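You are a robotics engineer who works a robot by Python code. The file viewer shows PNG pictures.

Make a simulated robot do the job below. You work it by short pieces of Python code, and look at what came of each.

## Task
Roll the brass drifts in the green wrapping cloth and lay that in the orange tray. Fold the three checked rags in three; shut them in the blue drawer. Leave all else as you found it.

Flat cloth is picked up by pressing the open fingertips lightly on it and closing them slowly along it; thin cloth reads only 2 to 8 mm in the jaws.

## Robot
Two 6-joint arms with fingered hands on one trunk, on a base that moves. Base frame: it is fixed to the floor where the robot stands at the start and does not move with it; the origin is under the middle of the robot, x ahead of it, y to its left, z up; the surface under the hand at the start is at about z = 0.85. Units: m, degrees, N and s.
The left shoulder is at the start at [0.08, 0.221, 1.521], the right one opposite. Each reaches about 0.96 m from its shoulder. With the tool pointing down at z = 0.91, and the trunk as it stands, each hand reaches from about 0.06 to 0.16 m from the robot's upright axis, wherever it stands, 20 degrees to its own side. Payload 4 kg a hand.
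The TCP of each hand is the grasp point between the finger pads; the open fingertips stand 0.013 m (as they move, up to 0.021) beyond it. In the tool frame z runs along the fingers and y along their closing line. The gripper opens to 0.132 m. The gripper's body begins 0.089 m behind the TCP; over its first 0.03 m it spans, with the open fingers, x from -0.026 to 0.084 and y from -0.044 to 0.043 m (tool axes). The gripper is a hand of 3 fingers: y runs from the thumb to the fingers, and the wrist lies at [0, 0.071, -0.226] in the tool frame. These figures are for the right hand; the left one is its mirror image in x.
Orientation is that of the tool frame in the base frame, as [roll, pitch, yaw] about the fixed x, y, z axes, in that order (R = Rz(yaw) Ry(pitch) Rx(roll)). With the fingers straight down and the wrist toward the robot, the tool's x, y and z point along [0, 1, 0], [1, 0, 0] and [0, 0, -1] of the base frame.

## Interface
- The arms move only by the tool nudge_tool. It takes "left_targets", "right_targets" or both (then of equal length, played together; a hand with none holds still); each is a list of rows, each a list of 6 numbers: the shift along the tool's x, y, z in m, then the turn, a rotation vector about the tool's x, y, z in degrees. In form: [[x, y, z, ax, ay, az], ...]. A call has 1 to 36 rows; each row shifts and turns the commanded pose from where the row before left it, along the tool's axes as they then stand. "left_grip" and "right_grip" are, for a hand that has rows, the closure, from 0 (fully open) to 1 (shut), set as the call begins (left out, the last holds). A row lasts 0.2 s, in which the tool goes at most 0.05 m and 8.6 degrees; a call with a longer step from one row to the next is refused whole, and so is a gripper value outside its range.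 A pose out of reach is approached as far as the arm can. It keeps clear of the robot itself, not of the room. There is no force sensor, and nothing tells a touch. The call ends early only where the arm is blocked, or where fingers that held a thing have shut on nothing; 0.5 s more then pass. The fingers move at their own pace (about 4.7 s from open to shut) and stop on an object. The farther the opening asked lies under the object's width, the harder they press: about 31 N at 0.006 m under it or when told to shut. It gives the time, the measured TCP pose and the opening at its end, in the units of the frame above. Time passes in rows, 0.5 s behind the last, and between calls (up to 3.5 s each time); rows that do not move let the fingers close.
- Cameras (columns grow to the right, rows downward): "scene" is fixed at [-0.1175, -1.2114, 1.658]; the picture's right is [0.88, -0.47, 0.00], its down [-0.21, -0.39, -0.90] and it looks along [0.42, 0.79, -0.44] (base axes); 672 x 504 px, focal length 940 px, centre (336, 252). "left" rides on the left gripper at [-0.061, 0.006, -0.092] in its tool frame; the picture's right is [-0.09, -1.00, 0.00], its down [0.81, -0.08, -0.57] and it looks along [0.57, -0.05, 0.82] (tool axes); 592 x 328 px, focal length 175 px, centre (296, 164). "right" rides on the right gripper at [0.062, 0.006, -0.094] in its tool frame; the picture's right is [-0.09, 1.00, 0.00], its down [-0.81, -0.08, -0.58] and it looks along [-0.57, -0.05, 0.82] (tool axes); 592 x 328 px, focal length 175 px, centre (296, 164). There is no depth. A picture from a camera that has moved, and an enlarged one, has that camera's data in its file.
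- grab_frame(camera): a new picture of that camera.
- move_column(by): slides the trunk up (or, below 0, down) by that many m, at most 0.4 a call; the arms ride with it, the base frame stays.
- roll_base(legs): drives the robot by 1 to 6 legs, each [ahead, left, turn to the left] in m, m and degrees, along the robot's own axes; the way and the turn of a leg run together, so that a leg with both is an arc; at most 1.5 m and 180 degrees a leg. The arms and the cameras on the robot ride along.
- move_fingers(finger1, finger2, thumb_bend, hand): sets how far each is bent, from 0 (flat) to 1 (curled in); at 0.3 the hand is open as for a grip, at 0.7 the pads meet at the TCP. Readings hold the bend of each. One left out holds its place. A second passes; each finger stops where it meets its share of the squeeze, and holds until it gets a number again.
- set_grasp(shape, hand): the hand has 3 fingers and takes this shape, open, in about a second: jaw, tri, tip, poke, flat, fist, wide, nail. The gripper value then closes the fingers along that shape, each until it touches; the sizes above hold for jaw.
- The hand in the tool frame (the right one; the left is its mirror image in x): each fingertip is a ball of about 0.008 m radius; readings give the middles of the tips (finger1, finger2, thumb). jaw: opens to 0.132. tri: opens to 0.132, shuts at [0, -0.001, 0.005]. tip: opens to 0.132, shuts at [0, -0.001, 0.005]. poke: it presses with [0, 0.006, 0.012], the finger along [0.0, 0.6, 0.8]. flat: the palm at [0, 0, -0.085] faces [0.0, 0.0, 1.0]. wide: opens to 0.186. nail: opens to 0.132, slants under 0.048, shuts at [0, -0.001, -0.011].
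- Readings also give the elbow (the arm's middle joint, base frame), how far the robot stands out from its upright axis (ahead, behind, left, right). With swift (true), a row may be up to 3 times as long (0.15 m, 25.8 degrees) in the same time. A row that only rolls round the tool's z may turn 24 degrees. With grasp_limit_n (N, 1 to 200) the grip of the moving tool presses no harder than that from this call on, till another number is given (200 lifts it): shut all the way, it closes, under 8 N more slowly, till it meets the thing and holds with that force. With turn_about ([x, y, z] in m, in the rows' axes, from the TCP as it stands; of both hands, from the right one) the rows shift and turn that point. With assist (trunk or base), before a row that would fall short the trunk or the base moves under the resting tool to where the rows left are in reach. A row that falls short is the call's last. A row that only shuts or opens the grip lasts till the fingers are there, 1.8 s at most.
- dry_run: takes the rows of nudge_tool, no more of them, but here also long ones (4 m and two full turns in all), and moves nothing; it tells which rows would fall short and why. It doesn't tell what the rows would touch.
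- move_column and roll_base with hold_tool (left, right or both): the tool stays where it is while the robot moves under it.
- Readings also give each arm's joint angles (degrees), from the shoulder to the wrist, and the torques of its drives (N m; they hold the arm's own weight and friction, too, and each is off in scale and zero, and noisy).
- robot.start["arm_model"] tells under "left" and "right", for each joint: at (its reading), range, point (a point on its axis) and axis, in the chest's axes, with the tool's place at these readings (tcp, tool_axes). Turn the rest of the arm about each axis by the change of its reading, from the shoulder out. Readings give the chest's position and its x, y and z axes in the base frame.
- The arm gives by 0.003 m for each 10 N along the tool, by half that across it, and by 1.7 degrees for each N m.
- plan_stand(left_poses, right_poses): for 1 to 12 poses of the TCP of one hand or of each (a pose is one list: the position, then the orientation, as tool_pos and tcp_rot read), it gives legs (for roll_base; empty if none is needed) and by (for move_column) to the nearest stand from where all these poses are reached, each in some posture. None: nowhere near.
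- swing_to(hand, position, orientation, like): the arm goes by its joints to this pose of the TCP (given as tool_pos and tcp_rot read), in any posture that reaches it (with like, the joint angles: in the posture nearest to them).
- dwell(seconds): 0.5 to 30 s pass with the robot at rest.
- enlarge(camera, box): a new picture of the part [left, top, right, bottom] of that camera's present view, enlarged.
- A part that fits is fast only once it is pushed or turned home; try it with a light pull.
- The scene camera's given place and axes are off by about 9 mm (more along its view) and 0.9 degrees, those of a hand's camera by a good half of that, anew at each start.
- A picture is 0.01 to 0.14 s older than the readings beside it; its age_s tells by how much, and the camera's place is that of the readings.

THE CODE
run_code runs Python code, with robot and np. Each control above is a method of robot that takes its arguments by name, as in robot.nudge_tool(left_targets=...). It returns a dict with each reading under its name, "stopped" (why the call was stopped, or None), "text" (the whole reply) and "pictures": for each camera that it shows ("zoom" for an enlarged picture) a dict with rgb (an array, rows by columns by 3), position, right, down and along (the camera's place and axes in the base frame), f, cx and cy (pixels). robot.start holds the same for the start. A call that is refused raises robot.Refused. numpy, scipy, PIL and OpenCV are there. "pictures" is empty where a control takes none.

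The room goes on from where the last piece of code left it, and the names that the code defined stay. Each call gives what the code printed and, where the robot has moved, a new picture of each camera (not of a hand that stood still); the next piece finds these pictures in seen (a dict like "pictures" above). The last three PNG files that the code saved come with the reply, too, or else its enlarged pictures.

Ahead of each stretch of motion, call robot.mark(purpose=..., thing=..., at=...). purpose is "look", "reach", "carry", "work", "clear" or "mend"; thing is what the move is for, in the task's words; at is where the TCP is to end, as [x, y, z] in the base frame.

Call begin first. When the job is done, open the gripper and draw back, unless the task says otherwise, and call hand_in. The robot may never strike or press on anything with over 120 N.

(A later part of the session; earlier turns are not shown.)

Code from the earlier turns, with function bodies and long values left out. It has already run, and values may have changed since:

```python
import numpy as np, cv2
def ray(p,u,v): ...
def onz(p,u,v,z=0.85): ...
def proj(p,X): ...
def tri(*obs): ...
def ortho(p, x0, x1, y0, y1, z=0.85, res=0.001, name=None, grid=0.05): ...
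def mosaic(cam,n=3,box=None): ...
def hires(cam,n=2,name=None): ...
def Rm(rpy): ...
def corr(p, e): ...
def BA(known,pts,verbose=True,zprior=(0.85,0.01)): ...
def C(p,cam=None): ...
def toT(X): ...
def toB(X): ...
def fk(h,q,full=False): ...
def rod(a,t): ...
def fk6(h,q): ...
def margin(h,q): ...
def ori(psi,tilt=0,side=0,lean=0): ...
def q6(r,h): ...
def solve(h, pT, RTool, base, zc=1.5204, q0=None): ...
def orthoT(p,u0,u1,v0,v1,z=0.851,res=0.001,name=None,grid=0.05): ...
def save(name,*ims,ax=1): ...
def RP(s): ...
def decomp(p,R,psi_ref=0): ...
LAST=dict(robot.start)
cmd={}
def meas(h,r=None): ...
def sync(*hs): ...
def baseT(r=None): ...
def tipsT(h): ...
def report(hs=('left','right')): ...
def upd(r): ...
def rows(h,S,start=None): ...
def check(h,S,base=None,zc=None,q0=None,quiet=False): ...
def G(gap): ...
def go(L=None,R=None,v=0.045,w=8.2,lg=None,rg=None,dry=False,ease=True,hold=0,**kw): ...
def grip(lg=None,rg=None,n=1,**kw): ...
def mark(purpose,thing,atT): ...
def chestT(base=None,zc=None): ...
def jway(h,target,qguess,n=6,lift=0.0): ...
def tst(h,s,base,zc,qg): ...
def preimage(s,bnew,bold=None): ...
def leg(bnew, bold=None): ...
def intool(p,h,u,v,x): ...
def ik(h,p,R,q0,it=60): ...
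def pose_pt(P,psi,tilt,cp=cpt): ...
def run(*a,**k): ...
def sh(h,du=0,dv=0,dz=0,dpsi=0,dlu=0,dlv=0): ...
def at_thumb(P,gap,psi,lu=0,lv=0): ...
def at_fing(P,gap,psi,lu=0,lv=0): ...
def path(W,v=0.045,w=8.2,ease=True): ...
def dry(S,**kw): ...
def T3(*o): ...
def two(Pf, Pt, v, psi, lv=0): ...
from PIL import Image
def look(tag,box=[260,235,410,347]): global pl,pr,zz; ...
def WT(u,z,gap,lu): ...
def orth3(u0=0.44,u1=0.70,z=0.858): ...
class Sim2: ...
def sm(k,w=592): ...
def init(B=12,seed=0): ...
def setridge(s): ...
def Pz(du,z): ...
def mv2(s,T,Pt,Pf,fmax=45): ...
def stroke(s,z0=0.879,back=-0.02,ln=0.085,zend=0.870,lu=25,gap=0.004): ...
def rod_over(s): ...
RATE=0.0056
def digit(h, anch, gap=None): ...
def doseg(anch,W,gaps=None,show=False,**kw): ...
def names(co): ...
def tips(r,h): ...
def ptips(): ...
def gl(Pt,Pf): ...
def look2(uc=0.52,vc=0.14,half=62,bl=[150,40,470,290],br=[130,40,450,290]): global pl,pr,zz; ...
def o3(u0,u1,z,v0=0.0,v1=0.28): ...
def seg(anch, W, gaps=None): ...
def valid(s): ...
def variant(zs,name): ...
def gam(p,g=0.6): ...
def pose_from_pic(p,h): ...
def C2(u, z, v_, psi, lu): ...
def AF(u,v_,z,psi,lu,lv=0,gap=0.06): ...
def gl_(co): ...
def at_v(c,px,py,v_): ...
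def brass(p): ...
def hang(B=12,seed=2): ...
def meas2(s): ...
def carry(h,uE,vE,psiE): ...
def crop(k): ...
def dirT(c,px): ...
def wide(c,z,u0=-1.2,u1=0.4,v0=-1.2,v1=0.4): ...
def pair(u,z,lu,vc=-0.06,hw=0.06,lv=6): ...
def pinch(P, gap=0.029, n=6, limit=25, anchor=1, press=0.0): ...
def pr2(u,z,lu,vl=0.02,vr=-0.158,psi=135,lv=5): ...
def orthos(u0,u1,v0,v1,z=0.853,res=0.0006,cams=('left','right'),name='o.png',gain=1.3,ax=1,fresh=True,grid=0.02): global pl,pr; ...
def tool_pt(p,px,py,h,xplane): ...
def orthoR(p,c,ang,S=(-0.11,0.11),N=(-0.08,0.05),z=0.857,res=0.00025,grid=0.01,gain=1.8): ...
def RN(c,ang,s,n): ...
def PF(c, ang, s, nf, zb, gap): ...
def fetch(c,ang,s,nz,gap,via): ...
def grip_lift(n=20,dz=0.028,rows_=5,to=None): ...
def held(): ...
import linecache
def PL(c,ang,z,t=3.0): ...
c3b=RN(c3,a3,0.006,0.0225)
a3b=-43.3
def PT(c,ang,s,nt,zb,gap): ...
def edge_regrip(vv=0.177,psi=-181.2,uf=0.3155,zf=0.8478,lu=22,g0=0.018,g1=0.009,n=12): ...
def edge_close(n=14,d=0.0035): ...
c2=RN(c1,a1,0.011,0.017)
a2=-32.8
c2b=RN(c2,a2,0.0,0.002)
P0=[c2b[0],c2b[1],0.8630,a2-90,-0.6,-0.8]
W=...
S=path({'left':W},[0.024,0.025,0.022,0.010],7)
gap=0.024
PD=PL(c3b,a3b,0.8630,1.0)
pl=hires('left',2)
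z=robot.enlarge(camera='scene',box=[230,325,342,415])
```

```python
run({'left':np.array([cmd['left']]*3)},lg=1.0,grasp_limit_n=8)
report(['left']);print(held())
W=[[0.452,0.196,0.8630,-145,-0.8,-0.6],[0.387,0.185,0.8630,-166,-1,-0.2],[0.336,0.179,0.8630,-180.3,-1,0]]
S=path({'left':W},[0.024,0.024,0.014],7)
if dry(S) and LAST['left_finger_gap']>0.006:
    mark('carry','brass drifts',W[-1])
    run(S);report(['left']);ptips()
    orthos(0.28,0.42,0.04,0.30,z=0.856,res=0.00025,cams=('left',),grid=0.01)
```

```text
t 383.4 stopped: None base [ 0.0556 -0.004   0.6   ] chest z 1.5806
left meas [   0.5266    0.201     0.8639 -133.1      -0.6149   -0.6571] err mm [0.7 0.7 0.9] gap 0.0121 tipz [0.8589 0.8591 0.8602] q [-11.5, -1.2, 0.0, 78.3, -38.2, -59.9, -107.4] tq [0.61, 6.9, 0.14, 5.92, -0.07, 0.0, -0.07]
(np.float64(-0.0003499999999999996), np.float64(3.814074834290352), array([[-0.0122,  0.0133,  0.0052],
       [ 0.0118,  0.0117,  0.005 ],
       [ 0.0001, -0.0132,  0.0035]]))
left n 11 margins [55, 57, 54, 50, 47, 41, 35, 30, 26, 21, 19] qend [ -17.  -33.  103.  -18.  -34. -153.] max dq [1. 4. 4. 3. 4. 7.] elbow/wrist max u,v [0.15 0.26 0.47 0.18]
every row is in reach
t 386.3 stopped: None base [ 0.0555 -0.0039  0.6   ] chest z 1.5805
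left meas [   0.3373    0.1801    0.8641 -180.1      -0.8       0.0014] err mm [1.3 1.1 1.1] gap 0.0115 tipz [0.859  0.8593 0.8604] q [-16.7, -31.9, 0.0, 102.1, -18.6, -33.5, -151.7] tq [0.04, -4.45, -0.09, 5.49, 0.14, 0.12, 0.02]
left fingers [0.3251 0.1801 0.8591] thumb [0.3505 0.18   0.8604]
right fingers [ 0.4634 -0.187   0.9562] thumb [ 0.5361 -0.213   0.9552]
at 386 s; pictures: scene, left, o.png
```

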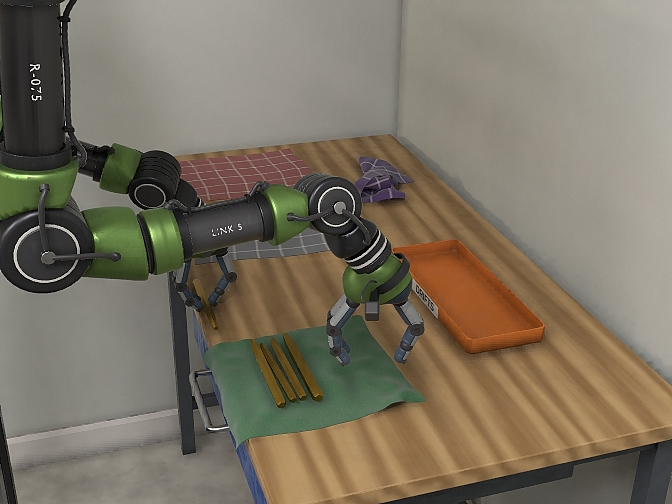

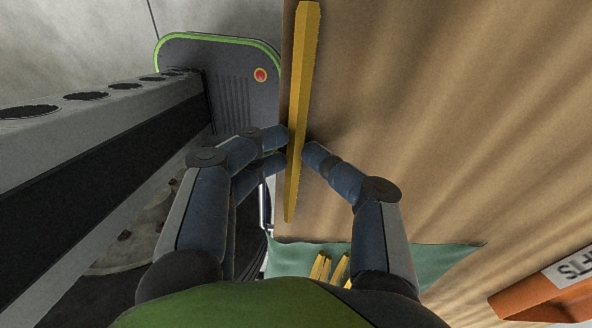

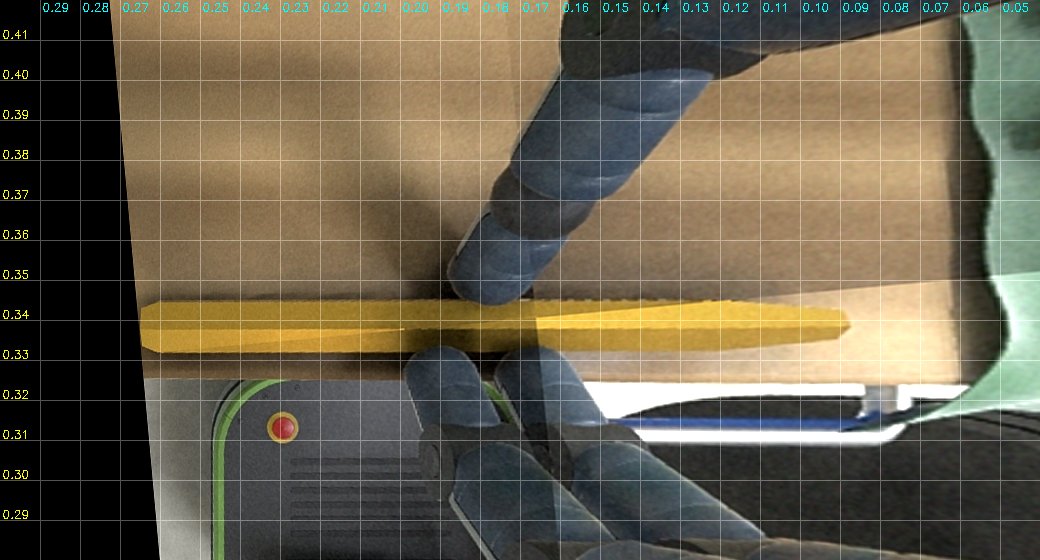

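```python
edge_regrip(vv=0.179,psi=-180.5,g0=0.019)
edge_close()
if 0.009<LAST['left_finger_gap']<0.016:
    go(L=[sh('left',dz=0.010,du=0.001),sh('left',dz=0.020,du=0.012,dv=-0.004),sh('left',dz=0.030,du=0.045,dv=-0.04,dlu=-5),[0.403,0.03,0.899,-180,9,0],[0.411,-0.045,0.894,-180,2,0],[0.412,-0.052,0.884,-180,0,0]],v=[0.006,0.01,0.02,0.033,0.03,0.008],w=6)
    report(['left']);ptips();print(held())
    orthos(0.34,0.48,-0.21,0.07,z=0.858,res=0.00025,cams=('left',),grid=0.01)
```

```text
left n 7 margins [21, 27, 30, 28, 27, 27, 27] qend [-42. -39.  96. -87. -36. -71.] max dq [ 7.  2.  2. 18.  6. 20.] elbow/wrist max u,v [-0.02  0.36  0.26  0.18]
t 388.9 stopped: None base [ 0.0555 -0.0039  0.6   ] chest z 1.5805
left meas [   0.3294    0.1801    0.8591 -180.5389   22.0009   -0.0019] err mm [-0.5  1.3  0.1] gap 0.0206 tipz [0.8478 0.8475 0.862 ] q [-40.3, -38.2, 0.0, 94.7, -88.4, -34.1, -71.0] tq [0.19, -5.17, 0.5, 6.13, -0.43, -0.25, 0.02]
left fingers [0.3158 0.1802 0.8477] thumb [0.3473 0.1801 0.862 ]
right fingers [ 0.4631 -0.1866  0.9564] thumb [ 0.5358 -0.2127  0.9554]
t 390.1 stopped: None base [ 0.0555 -0.0039  0.6   ] chest z 1.5805
left meas [   0.3265    0.1799    0.8571 -180.5387   21.9009   -0.001 ] err mm [-0.1  1.1 -0.6] gap 0.0143 tipz [0.8486 0.8486 0.8602] q [-42.2, -38.2, 0.0, 94.3, -88.0, -35.7, -70.2] tq [0.71, -4.46, 0.11, 6.86, -0.48, -0.25, -0.03]
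left fingers [0.3164 0.1798 0.8486] thumb [0.3379 0.1791 0.8602]
right fingers [ 0.4631 -0.1867  0.9564] thumb [ 0.5358 -0.2128  0.9554]
(np.float64(0.00042500000000000003), np.float64(1.2085924320268597), array([[-0.0116,  0.0128,  0.0041],
       [ 0.0121,  0.0123,  0.0042],
       [ 0.0007, -0.0117,  0.0014]]))
t 393.5 stopped: None base [ 0.0556 -0.004   0.6   ] chest z 1.5805
left meas [   0.4117   -0.0513    0.8838 -180.1003    0.2003    0.1996] err mm [-0.3  0.7 -0.2] gap 0.0127 tipz [0.8789 0.8801 0.8812] q [-53.0, -4.1, 0.0, 84.5, -36.8, -59.2, -114.2] tq [0.98, 8.58, 0.24, 8.22, -0.48, 0.47, -0.01]
left fingers [ 0.4002 -0.0519  0.8795] thumb [ 0.4247 -0.051   0.8812]
right fingers [ 0.4635 -0.1874  0.9561] thumb [ 0.5361 -0.2134  0.9551]
(np.float64(-0.0006500000000000004), np.float64(3.42387124493068), array([[-0.0111,  0.0123,  0.0049],
       [ 0.0123,  0.0109,  0.0036],
       [-0.0003, -0.0129,  0.0026]]))
at 393 s; pictures: scene, left, o.png
```

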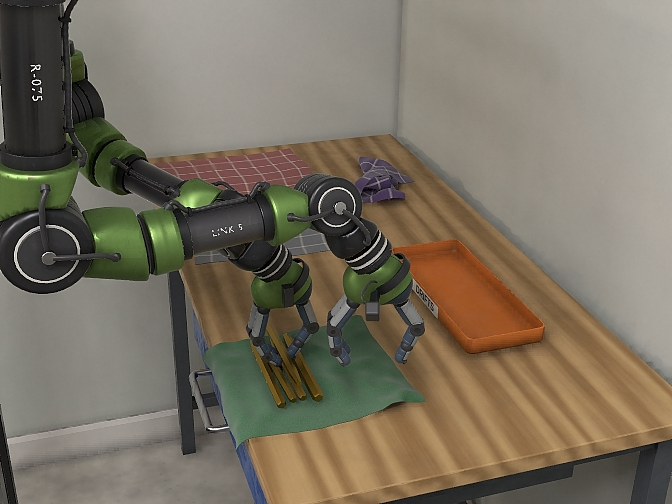

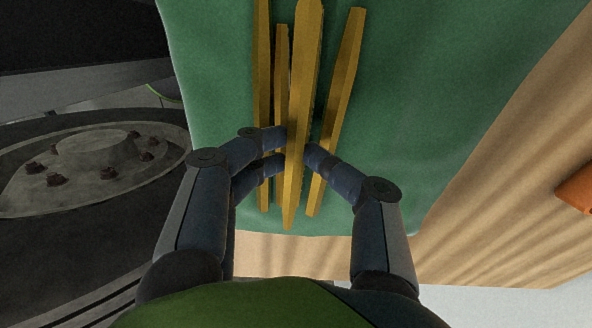

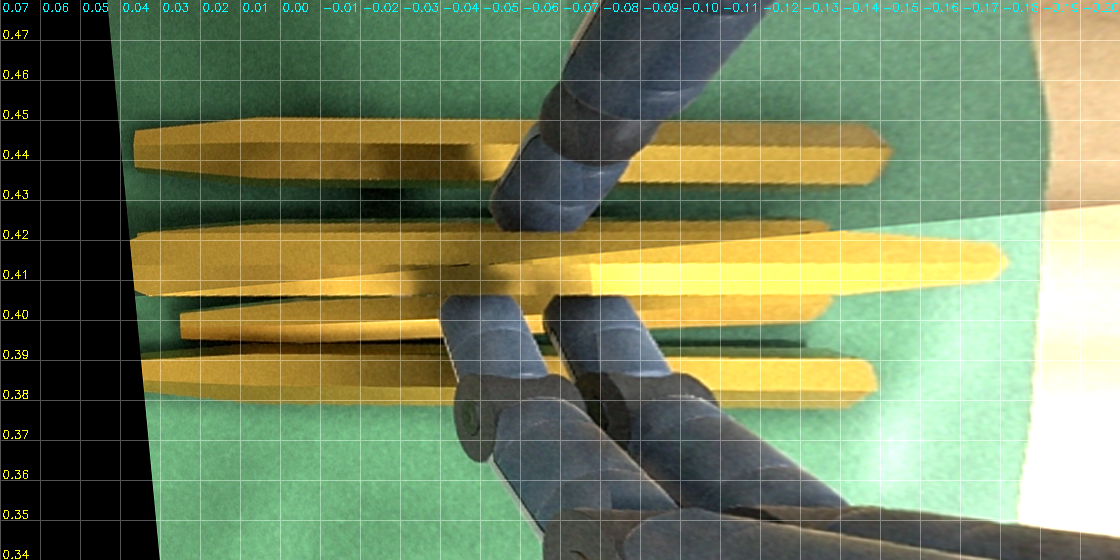

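```python
go(L=[[0.4095,-0.052,0.8758,-180,0,0]],v=0.005)
mark('work','brass drifts',[0.412,-0.055,0.867])
S=[sh('left',dz=0.0005),sh('left',dz=0.002)]+[[0.4095+0.004*k/10,-0.053,0.8778+0.008*min(1,k/3),-180,0,0] for k in range(1,11)]
run({'left':np.array(S)},lg=G(0.086))
report(['left']);ptips()
orthos(0.34,0.48,-0.21,0.07,z=0.858,res=0.00025,cams=('left',),grid=0.01)
z=robot.enlarge(camera='scene',box=[230,325,342,415]);Image.fromarray(z['pictures']['zoom']['rgb']).save('b.png')
```

```text
t 398.7 stopped: None base [ 0.0555 -0.0039  0.6   ] chest z 1.5805
left meas [   0.4139   -0.0524    0.8854 -180.0001    0.1       0.1   ] err mm [ 0.4  0.6 -0.4] gap 0.0856 tipz [0.8801 0.8807 0.8814] q [-52.8, -3.8, 0.0, 84.5, -36.5, -59.3, -114.6] tq [1.06, 8.18, 0.49, 7.49, -0.26, 0.44, -0.07]
left fingers [ 0.3628 -0.0528  0.8804] thumb [ 0.4656 -0.0523  0.8814]
right fingers [ 0.4635 -0.1875  0.956 ] thumb [ 0.5361 -0.2135  0.955 ]
at 399 s; pictures: scene, left, o.png, b.png
```

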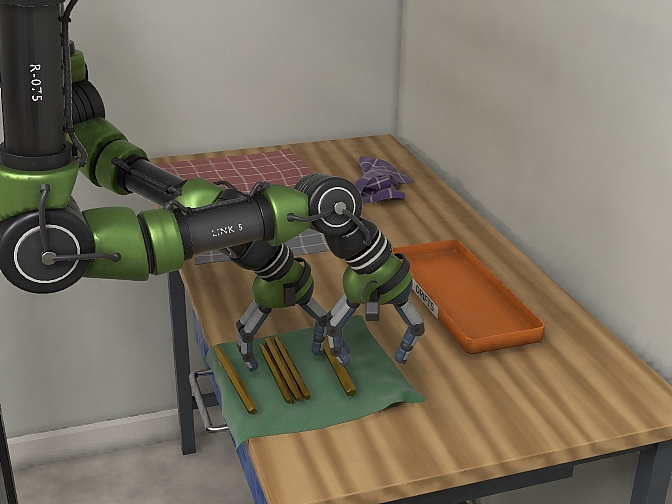

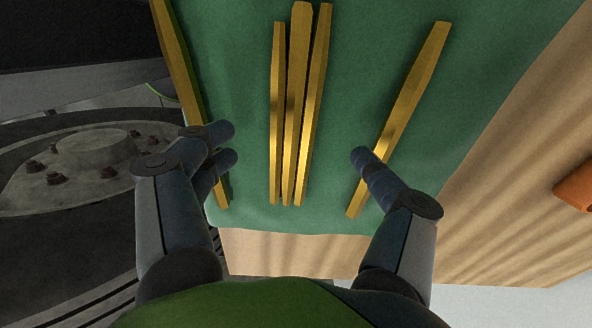

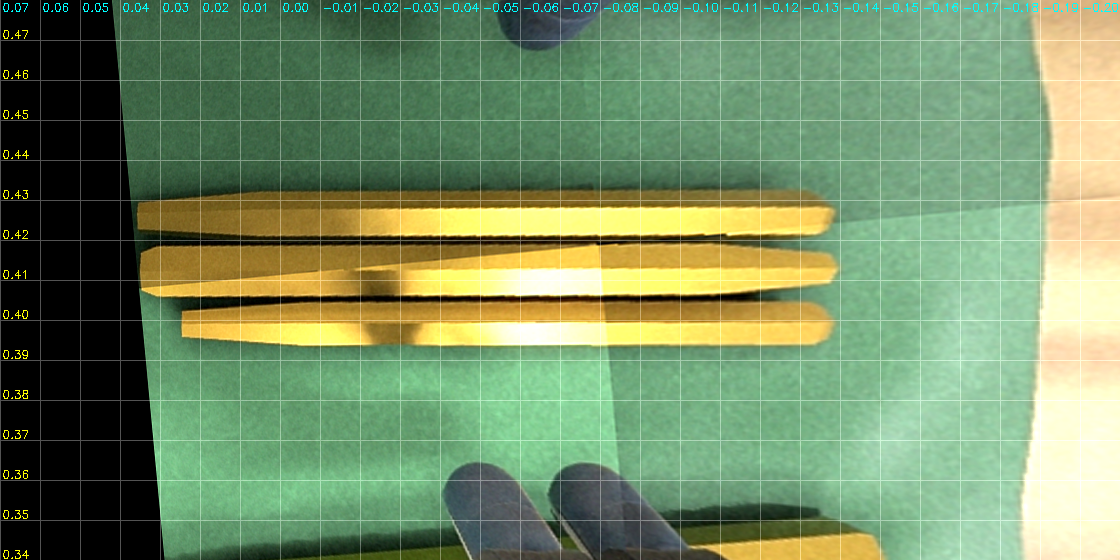

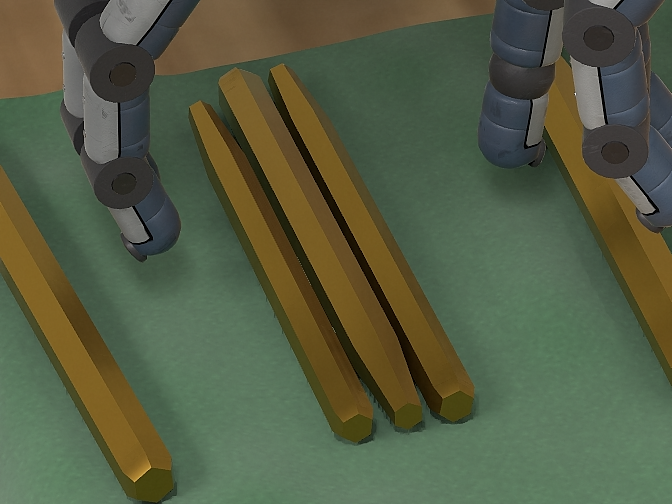

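```python
orthos(0.30,0.53,-0.21,0.07,z=0.858,res=0.0003,cams=('left',),grid=0.01,gain=1.6)
orthos(0.30,0.53,-0.21,0.07,z=0.858,res=0.0003,cams=('right',),grid=0.01,name='o2.png')
z=robot.enlarge(camera='scene',box=[195,315,375,450]);Image.fromarray(z['pictures']['zoom']['rgb']).save('b.png')
```

```text
at 399 s; pictures: o.png, o2.png, b.png
```

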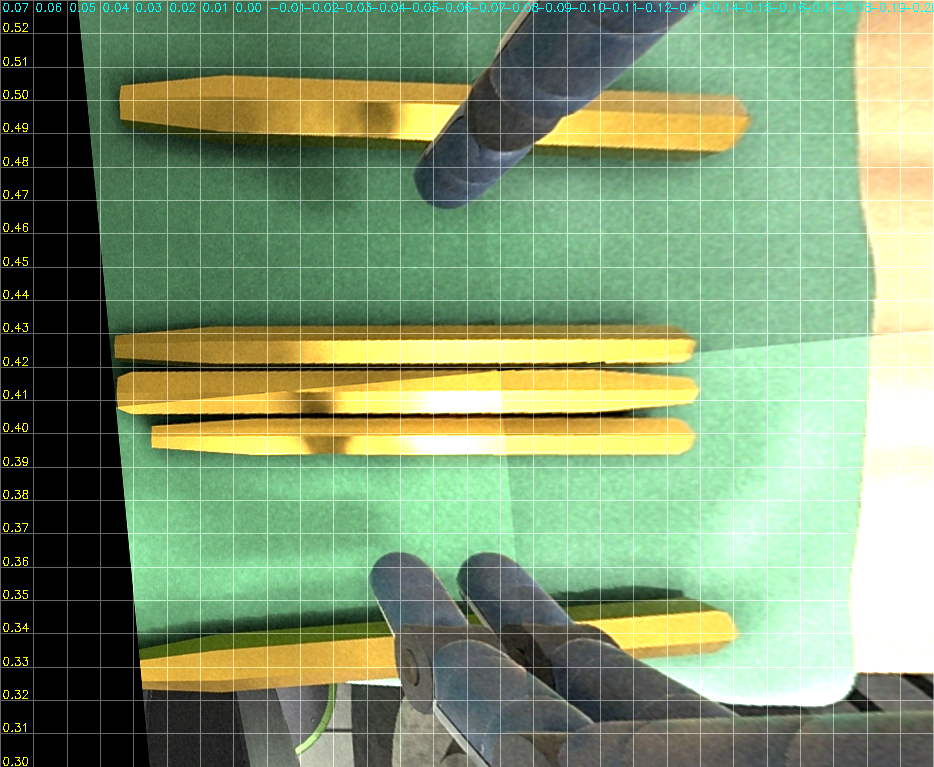

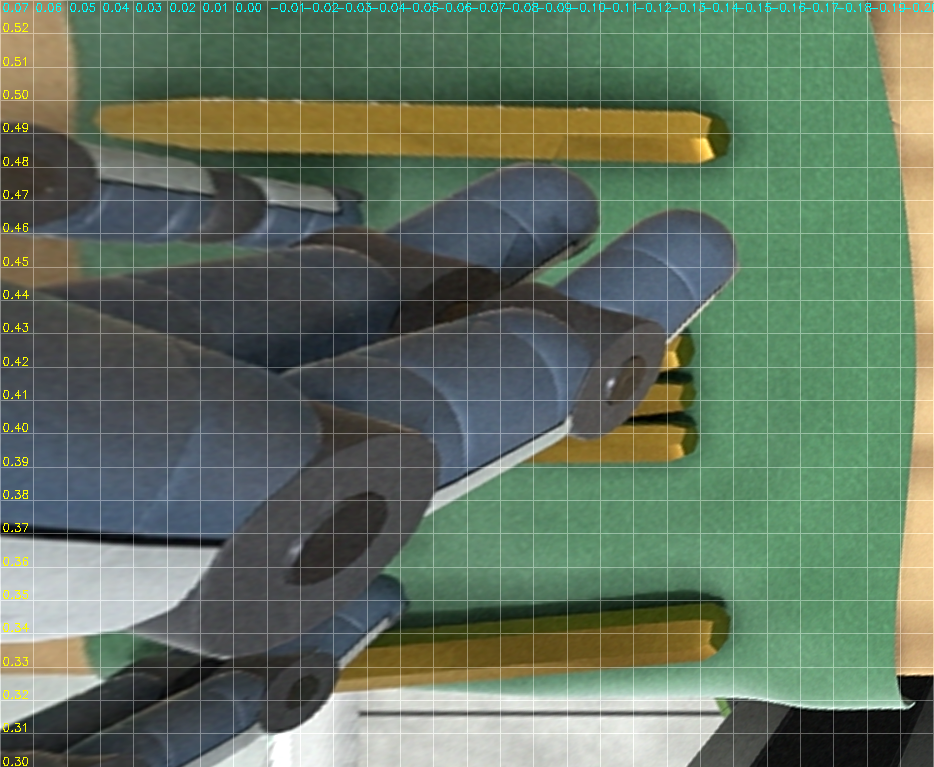

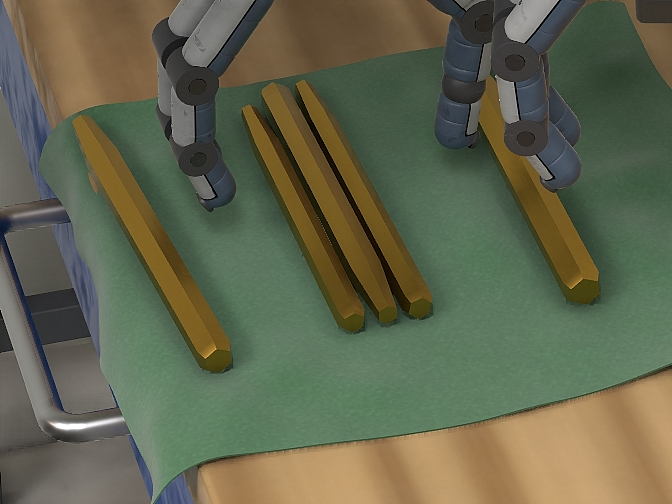

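```python
g=0.130
W=[sh('left',dz=0.008,du=-0.004),AF(0.325,-0.050,0.889,-180,6,0,0.10),AF(0.305,-0.048,0.880,-178,9,0,0.125),AF(0.304,-0.048,0.8635,-178,10,0,g)]
S=path({'left':W},[0.008,0.016,0.01,0.008],5);print(len(S['left']))
if dry(S):
    mark('mend','brass drifts',AF(0.369,-0.053,0.8635,-180,10,0,g))
    run(S,lg=G(g));report(['left']);ptips()
    z=robot.enlarge(camera='scene',box=[195,315,375,450]);Image.fromarray(z['pictures']['zoom']['rgb']).save('b.png')
```

```text
7
left n 7 margins [54, 52, 48, 45, 43, 42, 43] qend [-64. -10.  88. -51. -63. -96.] max dq [4. 3. 2. 5. 1. 6.] elbow/wrist max u,v [ 0.14  0.25  0.34 -0.05]
every row is in reach
t 400.4 stopped: None base [ 0.0556 -0.004   0.6   ] chest z 1.5805
left meas [   0.3752   -0.0445    0.8807 -178.0823   10.101     0.1371] err mm [ 0.2  1.  -0.4] gap 0.1313 tipz [0.8627 0.8627 0.8903] q [-63.8, -9.7, 0.0, 86.7, -51.6, -62.7, -95.5] tq [0.3, 5.66, 0.19, 7.3, -0.57, 0.25, 0.0]
left fingers [ 0.3045 -0.0472  0.8627] thumb [ 0.4492 -0.0423  0.8903]
right fingers [ 0.4637 -0.1874  0.956 ] thumb [ 0.5363 -0.2135  0.955 ]
at 400 s; pictures: scene, left, b.png
```

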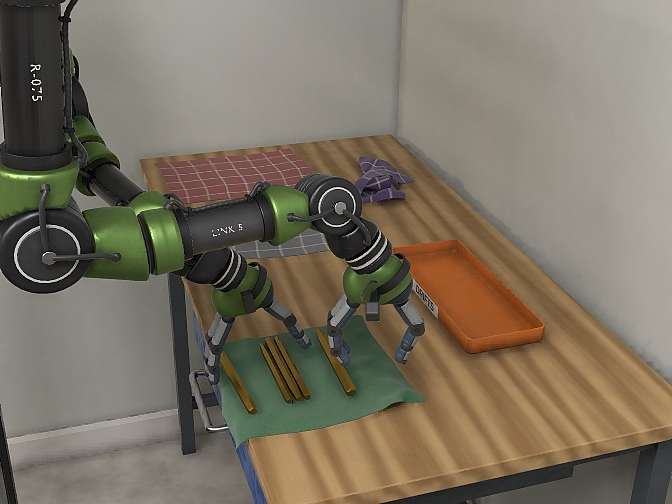

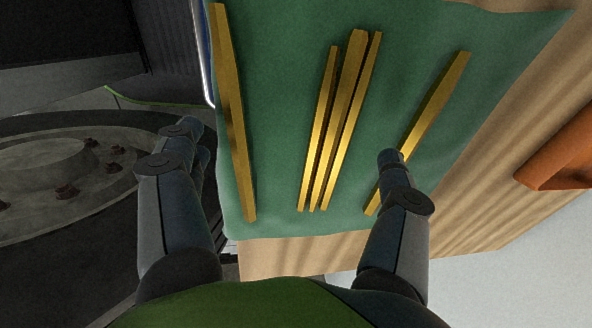

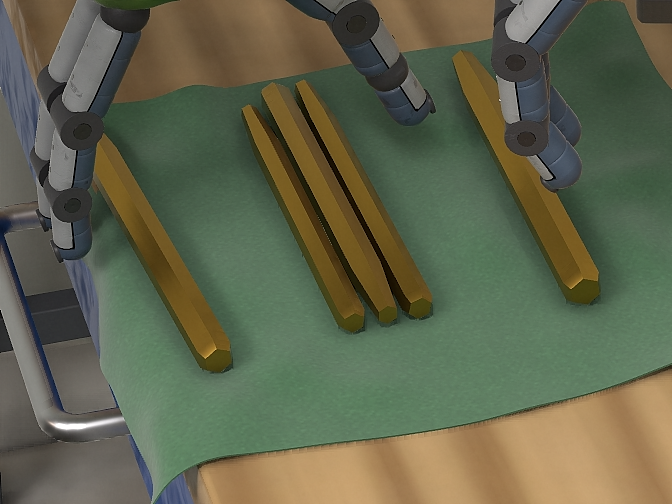

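```python
W=[AF(0.325,-0.049,0.8637,-178.5,10,0,g),AF(0.360,-0.052,0.8637,-180,9,0,g),AF(0.3695,-0.053,0.8637,-180,7,0,g)]
go(L=W,v=[0.005,0.006,0.003],w=3)
report(['left']);ptips()
orthos(0.30,0.53,-0.21,0.07,z=0.858,res=0.0003,cams=('left',),grid=0.01,gain=1.6)
```

```text
t 403.9 stopped: None base [ 0.0555 -0.0039  0.6   ] chest z 1.5805
left meas [   0.4413   -0.0527    0.8775 -180.        7.       -0.    ] err mm [-0.1  0.3 -0.1] gap 0.1307 tipz [0.8634 0.8633 0.8831] q [-52.7, -2.9, 0.0, 80.4, -45.6, -54.2, -107.8] tq [1.37, 8.64, 0.05, 7.89, -0.31, 0.23, -0.09]
left fingers [ 0.3697 -0.053   0.8634] thumb [ 0.5158 -0.053   0.8831]
right fingers [ 0.4635 -0.1875  0.956 ] thumb [ 0.5361 -0.2135  0.955 ]
at 404 s; pictures: scene, left, o.png
```

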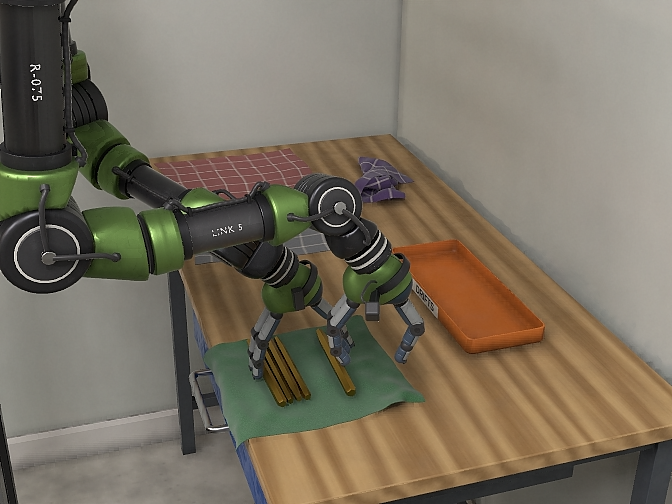

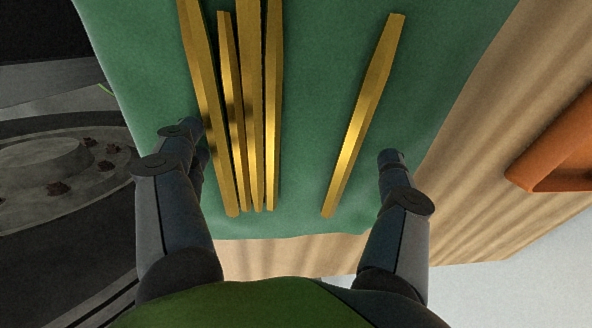

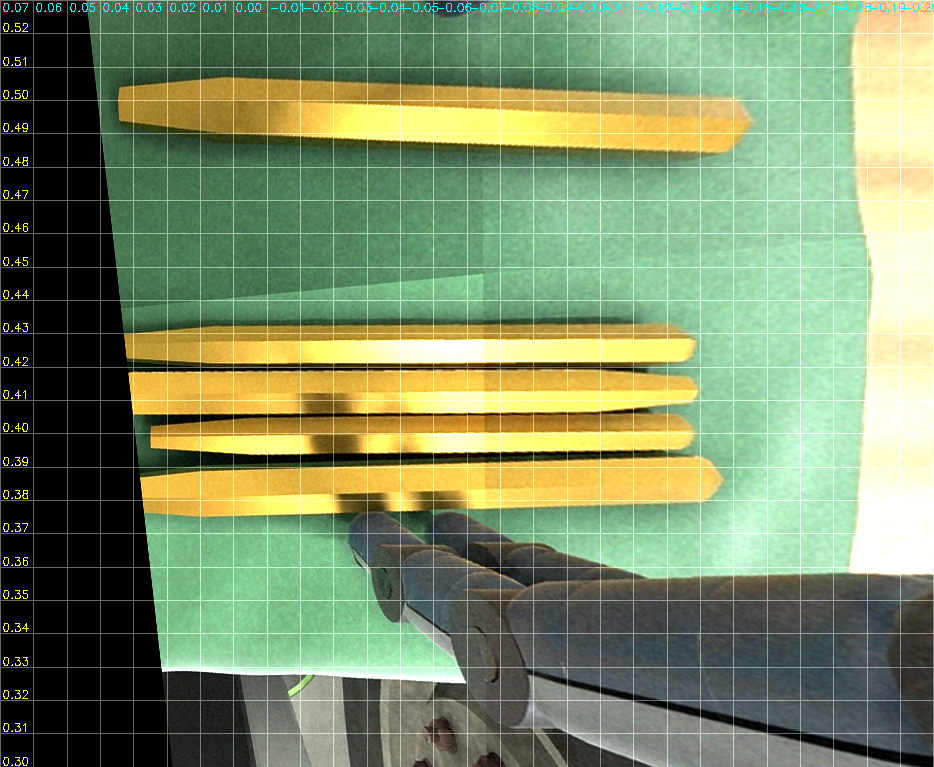

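```python
go(L=[AF(0.369,-0.054,0.8635,-180,-0.5,0,g)],v=0.008,w=2.5)
g1=0.0685;n=int(np.ceil((g-g1)/RATE));print(RATE,n)
S=[AF(0.3675 if k<n else 0.370,-0.055,0.8635,-180,-0.5,0,max(g1,g-RATE*k)) for k in range(1,n+2)]
run({'left':np.array(S)},lg=G(g1),grasp_limit_n=10)
report(['left']);ptips()
orthos(0.30,0.53,-0.21,0.07,z=0.858,res=0.0003,cams=('left',),grid=0.01,gain=1.6)
z=robot.enlarge(camera='scene',box=[195,315,375,450]);Image.fromarray(z['pictures']['zoom']['rgb']).save('b.png')
```

```text
0.0056 11
t 408.1 stopped: None base [ 0.0555 -0.0039  0.6   ] chest z 1.5805
left meas [   0.4126   -0.0544    0.8677 -179.9      -0.6      -0.001 ] err mm [ 0.3  0.6 -0.4] gap 0.0662 tipz [0.8639 0.863  0.8634] q [-52.8, -2.7, 0.0, 80.4, -36.9, -57.1, -112.7] tq [0.56, 7.39, 0.23, 7.23, -0.22, 0.22, -0.03]
left fingers [ 0.3739 -0.0544  0.8635] thumb [ 0.4574 -0.0546  0.8634]
right fingers [ 0.4637 -0.1874  0.956 ] thumb [ 0.5363 -0.2135  0.955 ]
at 409 s; pictures: scene, left, o.png, b.png
```

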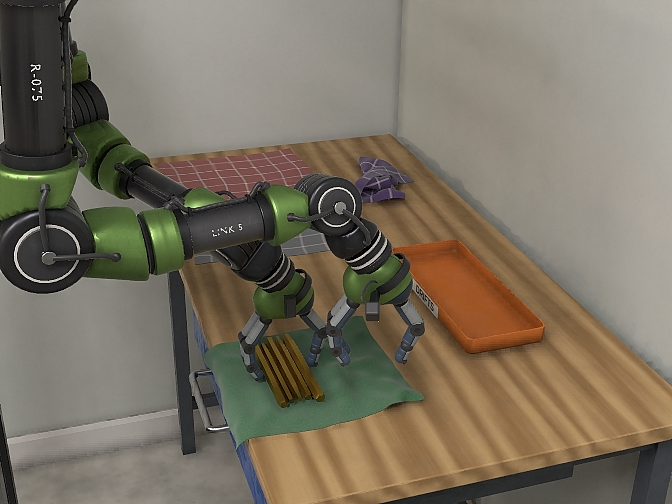

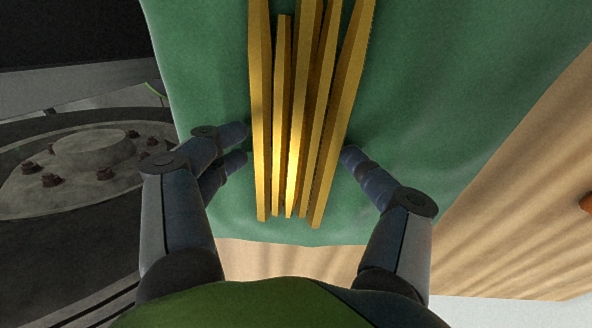

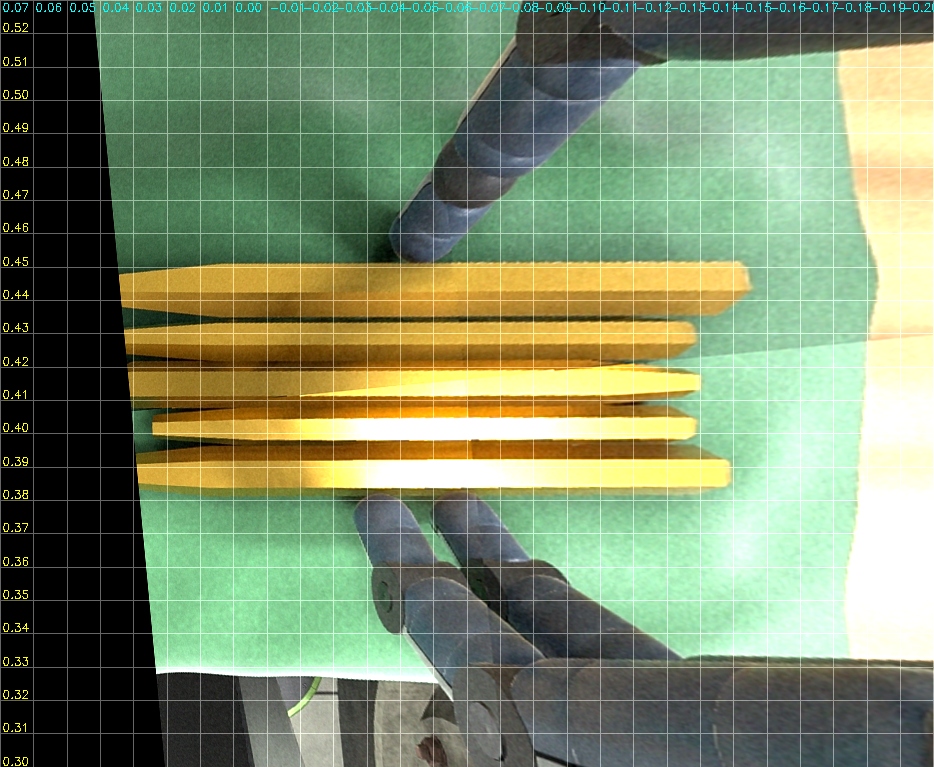

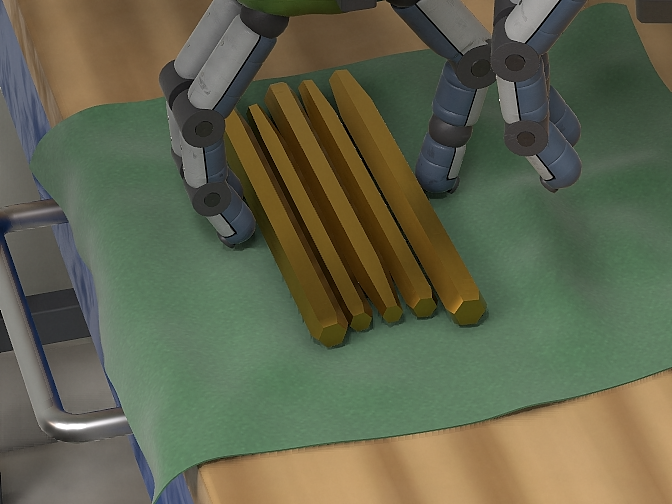

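```python
out=[]
for n in range(59,135):
    k='code%d'%n
    if k in linecache.cache:
        src=''.join(linecache.cache[k][2])
        if 'mark(' in src or 'go(' in src or 'run(S' in src or 'pinch(' in src:
            L_=[l for l in src.split('\n') if l.strip() and not any(w in l for w in ['hires','orthoT','orthos(','enlarge','Image.','look(','look2(','tst(','save('])]
            out.append('#### '+k+'\n'+'\n'.join(l[:230] for l in L_)[:700])
txt='\n'.join(out);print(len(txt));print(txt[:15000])
```

```text
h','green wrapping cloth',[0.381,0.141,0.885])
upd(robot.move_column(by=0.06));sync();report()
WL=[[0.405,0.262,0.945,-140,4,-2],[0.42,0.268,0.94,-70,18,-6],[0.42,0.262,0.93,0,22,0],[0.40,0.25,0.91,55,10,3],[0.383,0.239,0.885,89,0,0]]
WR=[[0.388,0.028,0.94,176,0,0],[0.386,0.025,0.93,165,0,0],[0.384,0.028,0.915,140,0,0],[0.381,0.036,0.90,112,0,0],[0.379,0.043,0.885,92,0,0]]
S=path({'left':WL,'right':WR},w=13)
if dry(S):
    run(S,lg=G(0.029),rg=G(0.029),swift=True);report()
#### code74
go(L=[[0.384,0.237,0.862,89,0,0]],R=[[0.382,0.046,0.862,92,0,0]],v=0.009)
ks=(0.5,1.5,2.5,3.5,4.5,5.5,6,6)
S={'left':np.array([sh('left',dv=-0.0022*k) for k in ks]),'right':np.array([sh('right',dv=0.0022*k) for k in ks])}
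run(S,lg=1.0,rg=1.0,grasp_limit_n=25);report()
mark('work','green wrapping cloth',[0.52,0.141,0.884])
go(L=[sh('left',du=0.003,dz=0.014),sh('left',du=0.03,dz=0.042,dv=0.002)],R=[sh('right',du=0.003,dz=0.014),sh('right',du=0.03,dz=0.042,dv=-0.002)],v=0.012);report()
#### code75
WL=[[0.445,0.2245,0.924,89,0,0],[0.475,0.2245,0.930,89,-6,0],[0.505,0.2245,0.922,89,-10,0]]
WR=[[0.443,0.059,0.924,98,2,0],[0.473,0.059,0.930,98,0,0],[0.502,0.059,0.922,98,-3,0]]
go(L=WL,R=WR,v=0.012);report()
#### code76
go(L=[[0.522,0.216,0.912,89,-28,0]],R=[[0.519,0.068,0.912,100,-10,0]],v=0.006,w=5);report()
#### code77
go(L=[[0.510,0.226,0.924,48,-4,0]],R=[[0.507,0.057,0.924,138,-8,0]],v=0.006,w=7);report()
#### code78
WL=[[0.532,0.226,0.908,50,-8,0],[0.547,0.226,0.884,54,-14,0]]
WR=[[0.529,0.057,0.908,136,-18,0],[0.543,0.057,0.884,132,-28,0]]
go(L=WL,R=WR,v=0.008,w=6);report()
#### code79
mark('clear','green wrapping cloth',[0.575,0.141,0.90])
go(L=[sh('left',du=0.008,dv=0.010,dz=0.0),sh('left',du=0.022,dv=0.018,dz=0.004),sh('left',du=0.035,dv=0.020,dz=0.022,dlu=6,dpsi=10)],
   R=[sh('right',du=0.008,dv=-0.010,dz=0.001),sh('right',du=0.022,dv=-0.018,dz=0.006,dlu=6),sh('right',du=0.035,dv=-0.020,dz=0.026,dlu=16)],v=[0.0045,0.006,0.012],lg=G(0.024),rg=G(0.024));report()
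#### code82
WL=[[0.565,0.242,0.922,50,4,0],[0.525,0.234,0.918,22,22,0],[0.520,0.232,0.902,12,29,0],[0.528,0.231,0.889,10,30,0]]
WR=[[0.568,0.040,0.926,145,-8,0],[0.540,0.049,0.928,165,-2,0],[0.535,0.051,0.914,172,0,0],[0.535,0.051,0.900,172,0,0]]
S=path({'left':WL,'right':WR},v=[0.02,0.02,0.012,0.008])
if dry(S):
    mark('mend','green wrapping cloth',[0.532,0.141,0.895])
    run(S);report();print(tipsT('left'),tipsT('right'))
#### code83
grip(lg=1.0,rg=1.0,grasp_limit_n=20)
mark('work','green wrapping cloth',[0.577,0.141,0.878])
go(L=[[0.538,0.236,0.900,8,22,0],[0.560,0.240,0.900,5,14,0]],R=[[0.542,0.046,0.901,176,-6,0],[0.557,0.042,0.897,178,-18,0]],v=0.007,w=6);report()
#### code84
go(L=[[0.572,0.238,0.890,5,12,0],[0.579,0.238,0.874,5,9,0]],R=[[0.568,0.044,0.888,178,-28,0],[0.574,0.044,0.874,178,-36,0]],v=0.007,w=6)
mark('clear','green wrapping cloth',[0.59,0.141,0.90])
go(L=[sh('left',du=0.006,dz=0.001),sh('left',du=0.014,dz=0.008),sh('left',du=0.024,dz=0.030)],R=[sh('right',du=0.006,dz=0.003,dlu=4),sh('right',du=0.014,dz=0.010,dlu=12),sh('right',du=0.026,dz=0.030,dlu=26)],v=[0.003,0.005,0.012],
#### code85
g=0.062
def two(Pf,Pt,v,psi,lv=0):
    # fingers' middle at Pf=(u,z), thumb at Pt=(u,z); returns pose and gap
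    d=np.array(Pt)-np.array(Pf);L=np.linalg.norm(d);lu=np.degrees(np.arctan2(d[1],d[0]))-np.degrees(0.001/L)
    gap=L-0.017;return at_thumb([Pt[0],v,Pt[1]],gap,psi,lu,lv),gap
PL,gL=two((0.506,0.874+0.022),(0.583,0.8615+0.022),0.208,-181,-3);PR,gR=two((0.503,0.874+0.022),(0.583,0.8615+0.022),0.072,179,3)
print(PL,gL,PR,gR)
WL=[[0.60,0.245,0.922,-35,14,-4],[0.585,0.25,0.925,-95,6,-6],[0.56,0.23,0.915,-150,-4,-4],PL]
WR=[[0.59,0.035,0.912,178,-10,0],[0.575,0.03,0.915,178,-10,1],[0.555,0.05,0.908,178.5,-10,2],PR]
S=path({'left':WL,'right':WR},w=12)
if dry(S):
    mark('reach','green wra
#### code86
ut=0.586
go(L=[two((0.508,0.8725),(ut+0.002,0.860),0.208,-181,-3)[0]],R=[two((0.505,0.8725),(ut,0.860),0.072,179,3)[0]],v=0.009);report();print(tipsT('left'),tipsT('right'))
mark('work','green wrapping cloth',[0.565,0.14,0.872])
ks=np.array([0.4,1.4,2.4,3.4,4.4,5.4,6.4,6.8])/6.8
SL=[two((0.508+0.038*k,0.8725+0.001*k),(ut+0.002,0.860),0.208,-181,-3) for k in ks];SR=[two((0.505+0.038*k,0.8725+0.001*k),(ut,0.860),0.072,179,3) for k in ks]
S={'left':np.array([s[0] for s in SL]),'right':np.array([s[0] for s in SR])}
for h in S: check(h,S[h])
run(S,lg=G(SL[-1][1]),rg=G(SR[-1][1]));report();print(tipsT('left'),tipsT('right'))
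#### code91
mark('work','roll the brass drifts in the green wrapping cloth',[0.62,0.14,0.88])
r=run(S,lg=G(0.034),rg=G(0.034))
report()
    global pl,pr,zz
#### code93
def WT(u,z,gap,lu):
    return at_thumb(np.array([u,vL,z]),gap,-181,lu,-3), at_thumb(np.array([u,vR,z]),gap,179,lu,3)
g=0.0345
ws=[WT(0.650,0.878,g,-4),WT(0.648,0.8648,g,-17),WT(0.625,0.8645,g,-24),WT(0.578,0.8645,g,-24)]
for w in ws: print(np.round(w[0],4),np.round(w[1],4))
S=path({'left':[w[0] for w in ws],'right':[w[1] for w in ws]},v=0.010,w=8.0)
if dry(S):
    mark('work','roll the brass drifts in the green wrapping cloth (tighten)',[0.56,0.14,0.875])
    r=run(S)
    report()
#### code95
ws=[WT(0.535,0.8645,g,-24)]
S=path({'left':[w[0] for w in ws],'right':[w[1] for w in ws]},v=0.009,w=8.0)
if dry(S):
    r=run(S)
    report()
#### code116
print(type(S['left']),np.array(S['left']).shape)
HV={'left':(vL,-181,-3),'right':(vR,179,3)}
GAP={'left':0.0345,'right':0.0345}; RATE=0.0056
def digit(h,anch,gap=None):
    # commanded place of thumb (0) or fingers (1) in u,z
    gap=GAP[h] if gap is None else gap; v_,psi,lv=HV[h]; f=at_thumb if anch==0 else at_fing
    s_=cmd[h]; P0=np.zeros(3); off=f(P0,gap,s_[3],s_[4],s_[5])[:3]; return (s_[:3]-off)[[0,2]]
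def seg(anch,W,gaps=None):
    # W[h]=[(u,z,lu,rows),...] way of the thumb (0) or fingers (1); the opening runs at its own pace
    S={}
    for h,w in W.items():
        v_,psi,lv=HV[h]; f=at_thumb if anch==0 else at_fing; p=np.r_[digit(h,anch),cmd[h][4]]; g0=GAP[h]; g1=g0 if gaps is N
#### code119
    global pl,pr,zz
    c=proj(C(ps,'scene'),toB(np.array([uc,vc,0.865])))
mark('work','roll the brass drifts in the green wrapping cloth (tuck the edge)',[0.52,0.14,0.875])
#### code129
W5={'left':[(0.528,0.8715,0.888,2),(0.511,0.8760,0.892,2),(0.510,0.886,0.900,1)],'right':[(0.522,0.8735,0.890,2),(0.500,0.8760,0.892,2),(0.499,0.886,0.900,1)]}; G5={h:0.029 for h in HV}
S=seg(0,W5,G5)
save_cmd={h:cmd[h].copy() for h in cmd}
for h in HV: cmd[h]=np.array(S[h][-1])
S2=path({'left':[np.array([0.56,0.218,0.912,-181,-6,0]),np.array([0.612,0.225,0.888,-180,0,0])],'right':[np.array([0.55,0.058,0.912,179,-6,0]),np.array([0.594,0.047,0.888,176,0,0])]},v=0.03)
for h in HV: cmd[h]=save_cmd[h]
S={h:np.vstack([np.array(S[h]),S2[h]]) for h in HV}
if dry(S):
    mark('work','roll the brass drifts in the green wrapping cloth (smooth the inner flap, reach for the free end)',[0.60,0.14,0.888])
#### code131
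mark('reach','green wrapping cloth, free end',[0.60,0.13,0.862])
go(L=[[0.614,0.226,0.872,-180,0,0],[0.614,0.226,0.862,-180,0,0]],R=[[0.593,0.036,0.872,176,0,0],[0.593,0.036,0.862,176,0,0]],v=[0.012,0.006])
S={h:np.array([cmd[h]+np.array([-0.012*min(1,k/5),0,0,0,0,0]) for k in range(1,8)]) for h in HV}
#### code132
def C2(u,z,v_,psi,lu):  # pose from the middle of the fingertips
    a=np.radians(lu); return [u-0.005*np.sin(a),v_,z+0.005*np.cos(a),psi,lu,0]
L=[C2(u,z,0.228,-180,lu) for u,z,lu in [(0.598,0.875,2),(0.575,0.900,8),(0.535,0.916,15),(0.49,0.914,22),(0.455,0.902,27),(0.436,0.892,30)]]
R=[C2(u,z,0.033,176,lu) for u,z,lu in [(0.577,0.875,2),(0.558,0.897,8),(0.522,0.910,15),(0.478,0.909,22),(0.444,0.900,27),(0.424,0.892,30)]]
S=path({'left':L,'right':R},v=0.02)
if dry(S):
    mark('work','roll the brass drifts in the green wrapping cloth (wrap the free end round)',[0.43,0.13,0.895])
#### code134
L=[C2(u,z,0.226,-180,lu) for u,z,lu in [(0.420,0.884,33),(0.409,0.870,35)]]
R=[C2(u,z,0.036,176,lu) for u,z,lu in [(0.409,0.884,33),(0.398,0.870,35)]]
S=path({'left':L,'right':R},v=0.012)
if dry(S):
at 409 s; pictures: none, as the robot has not moved
```

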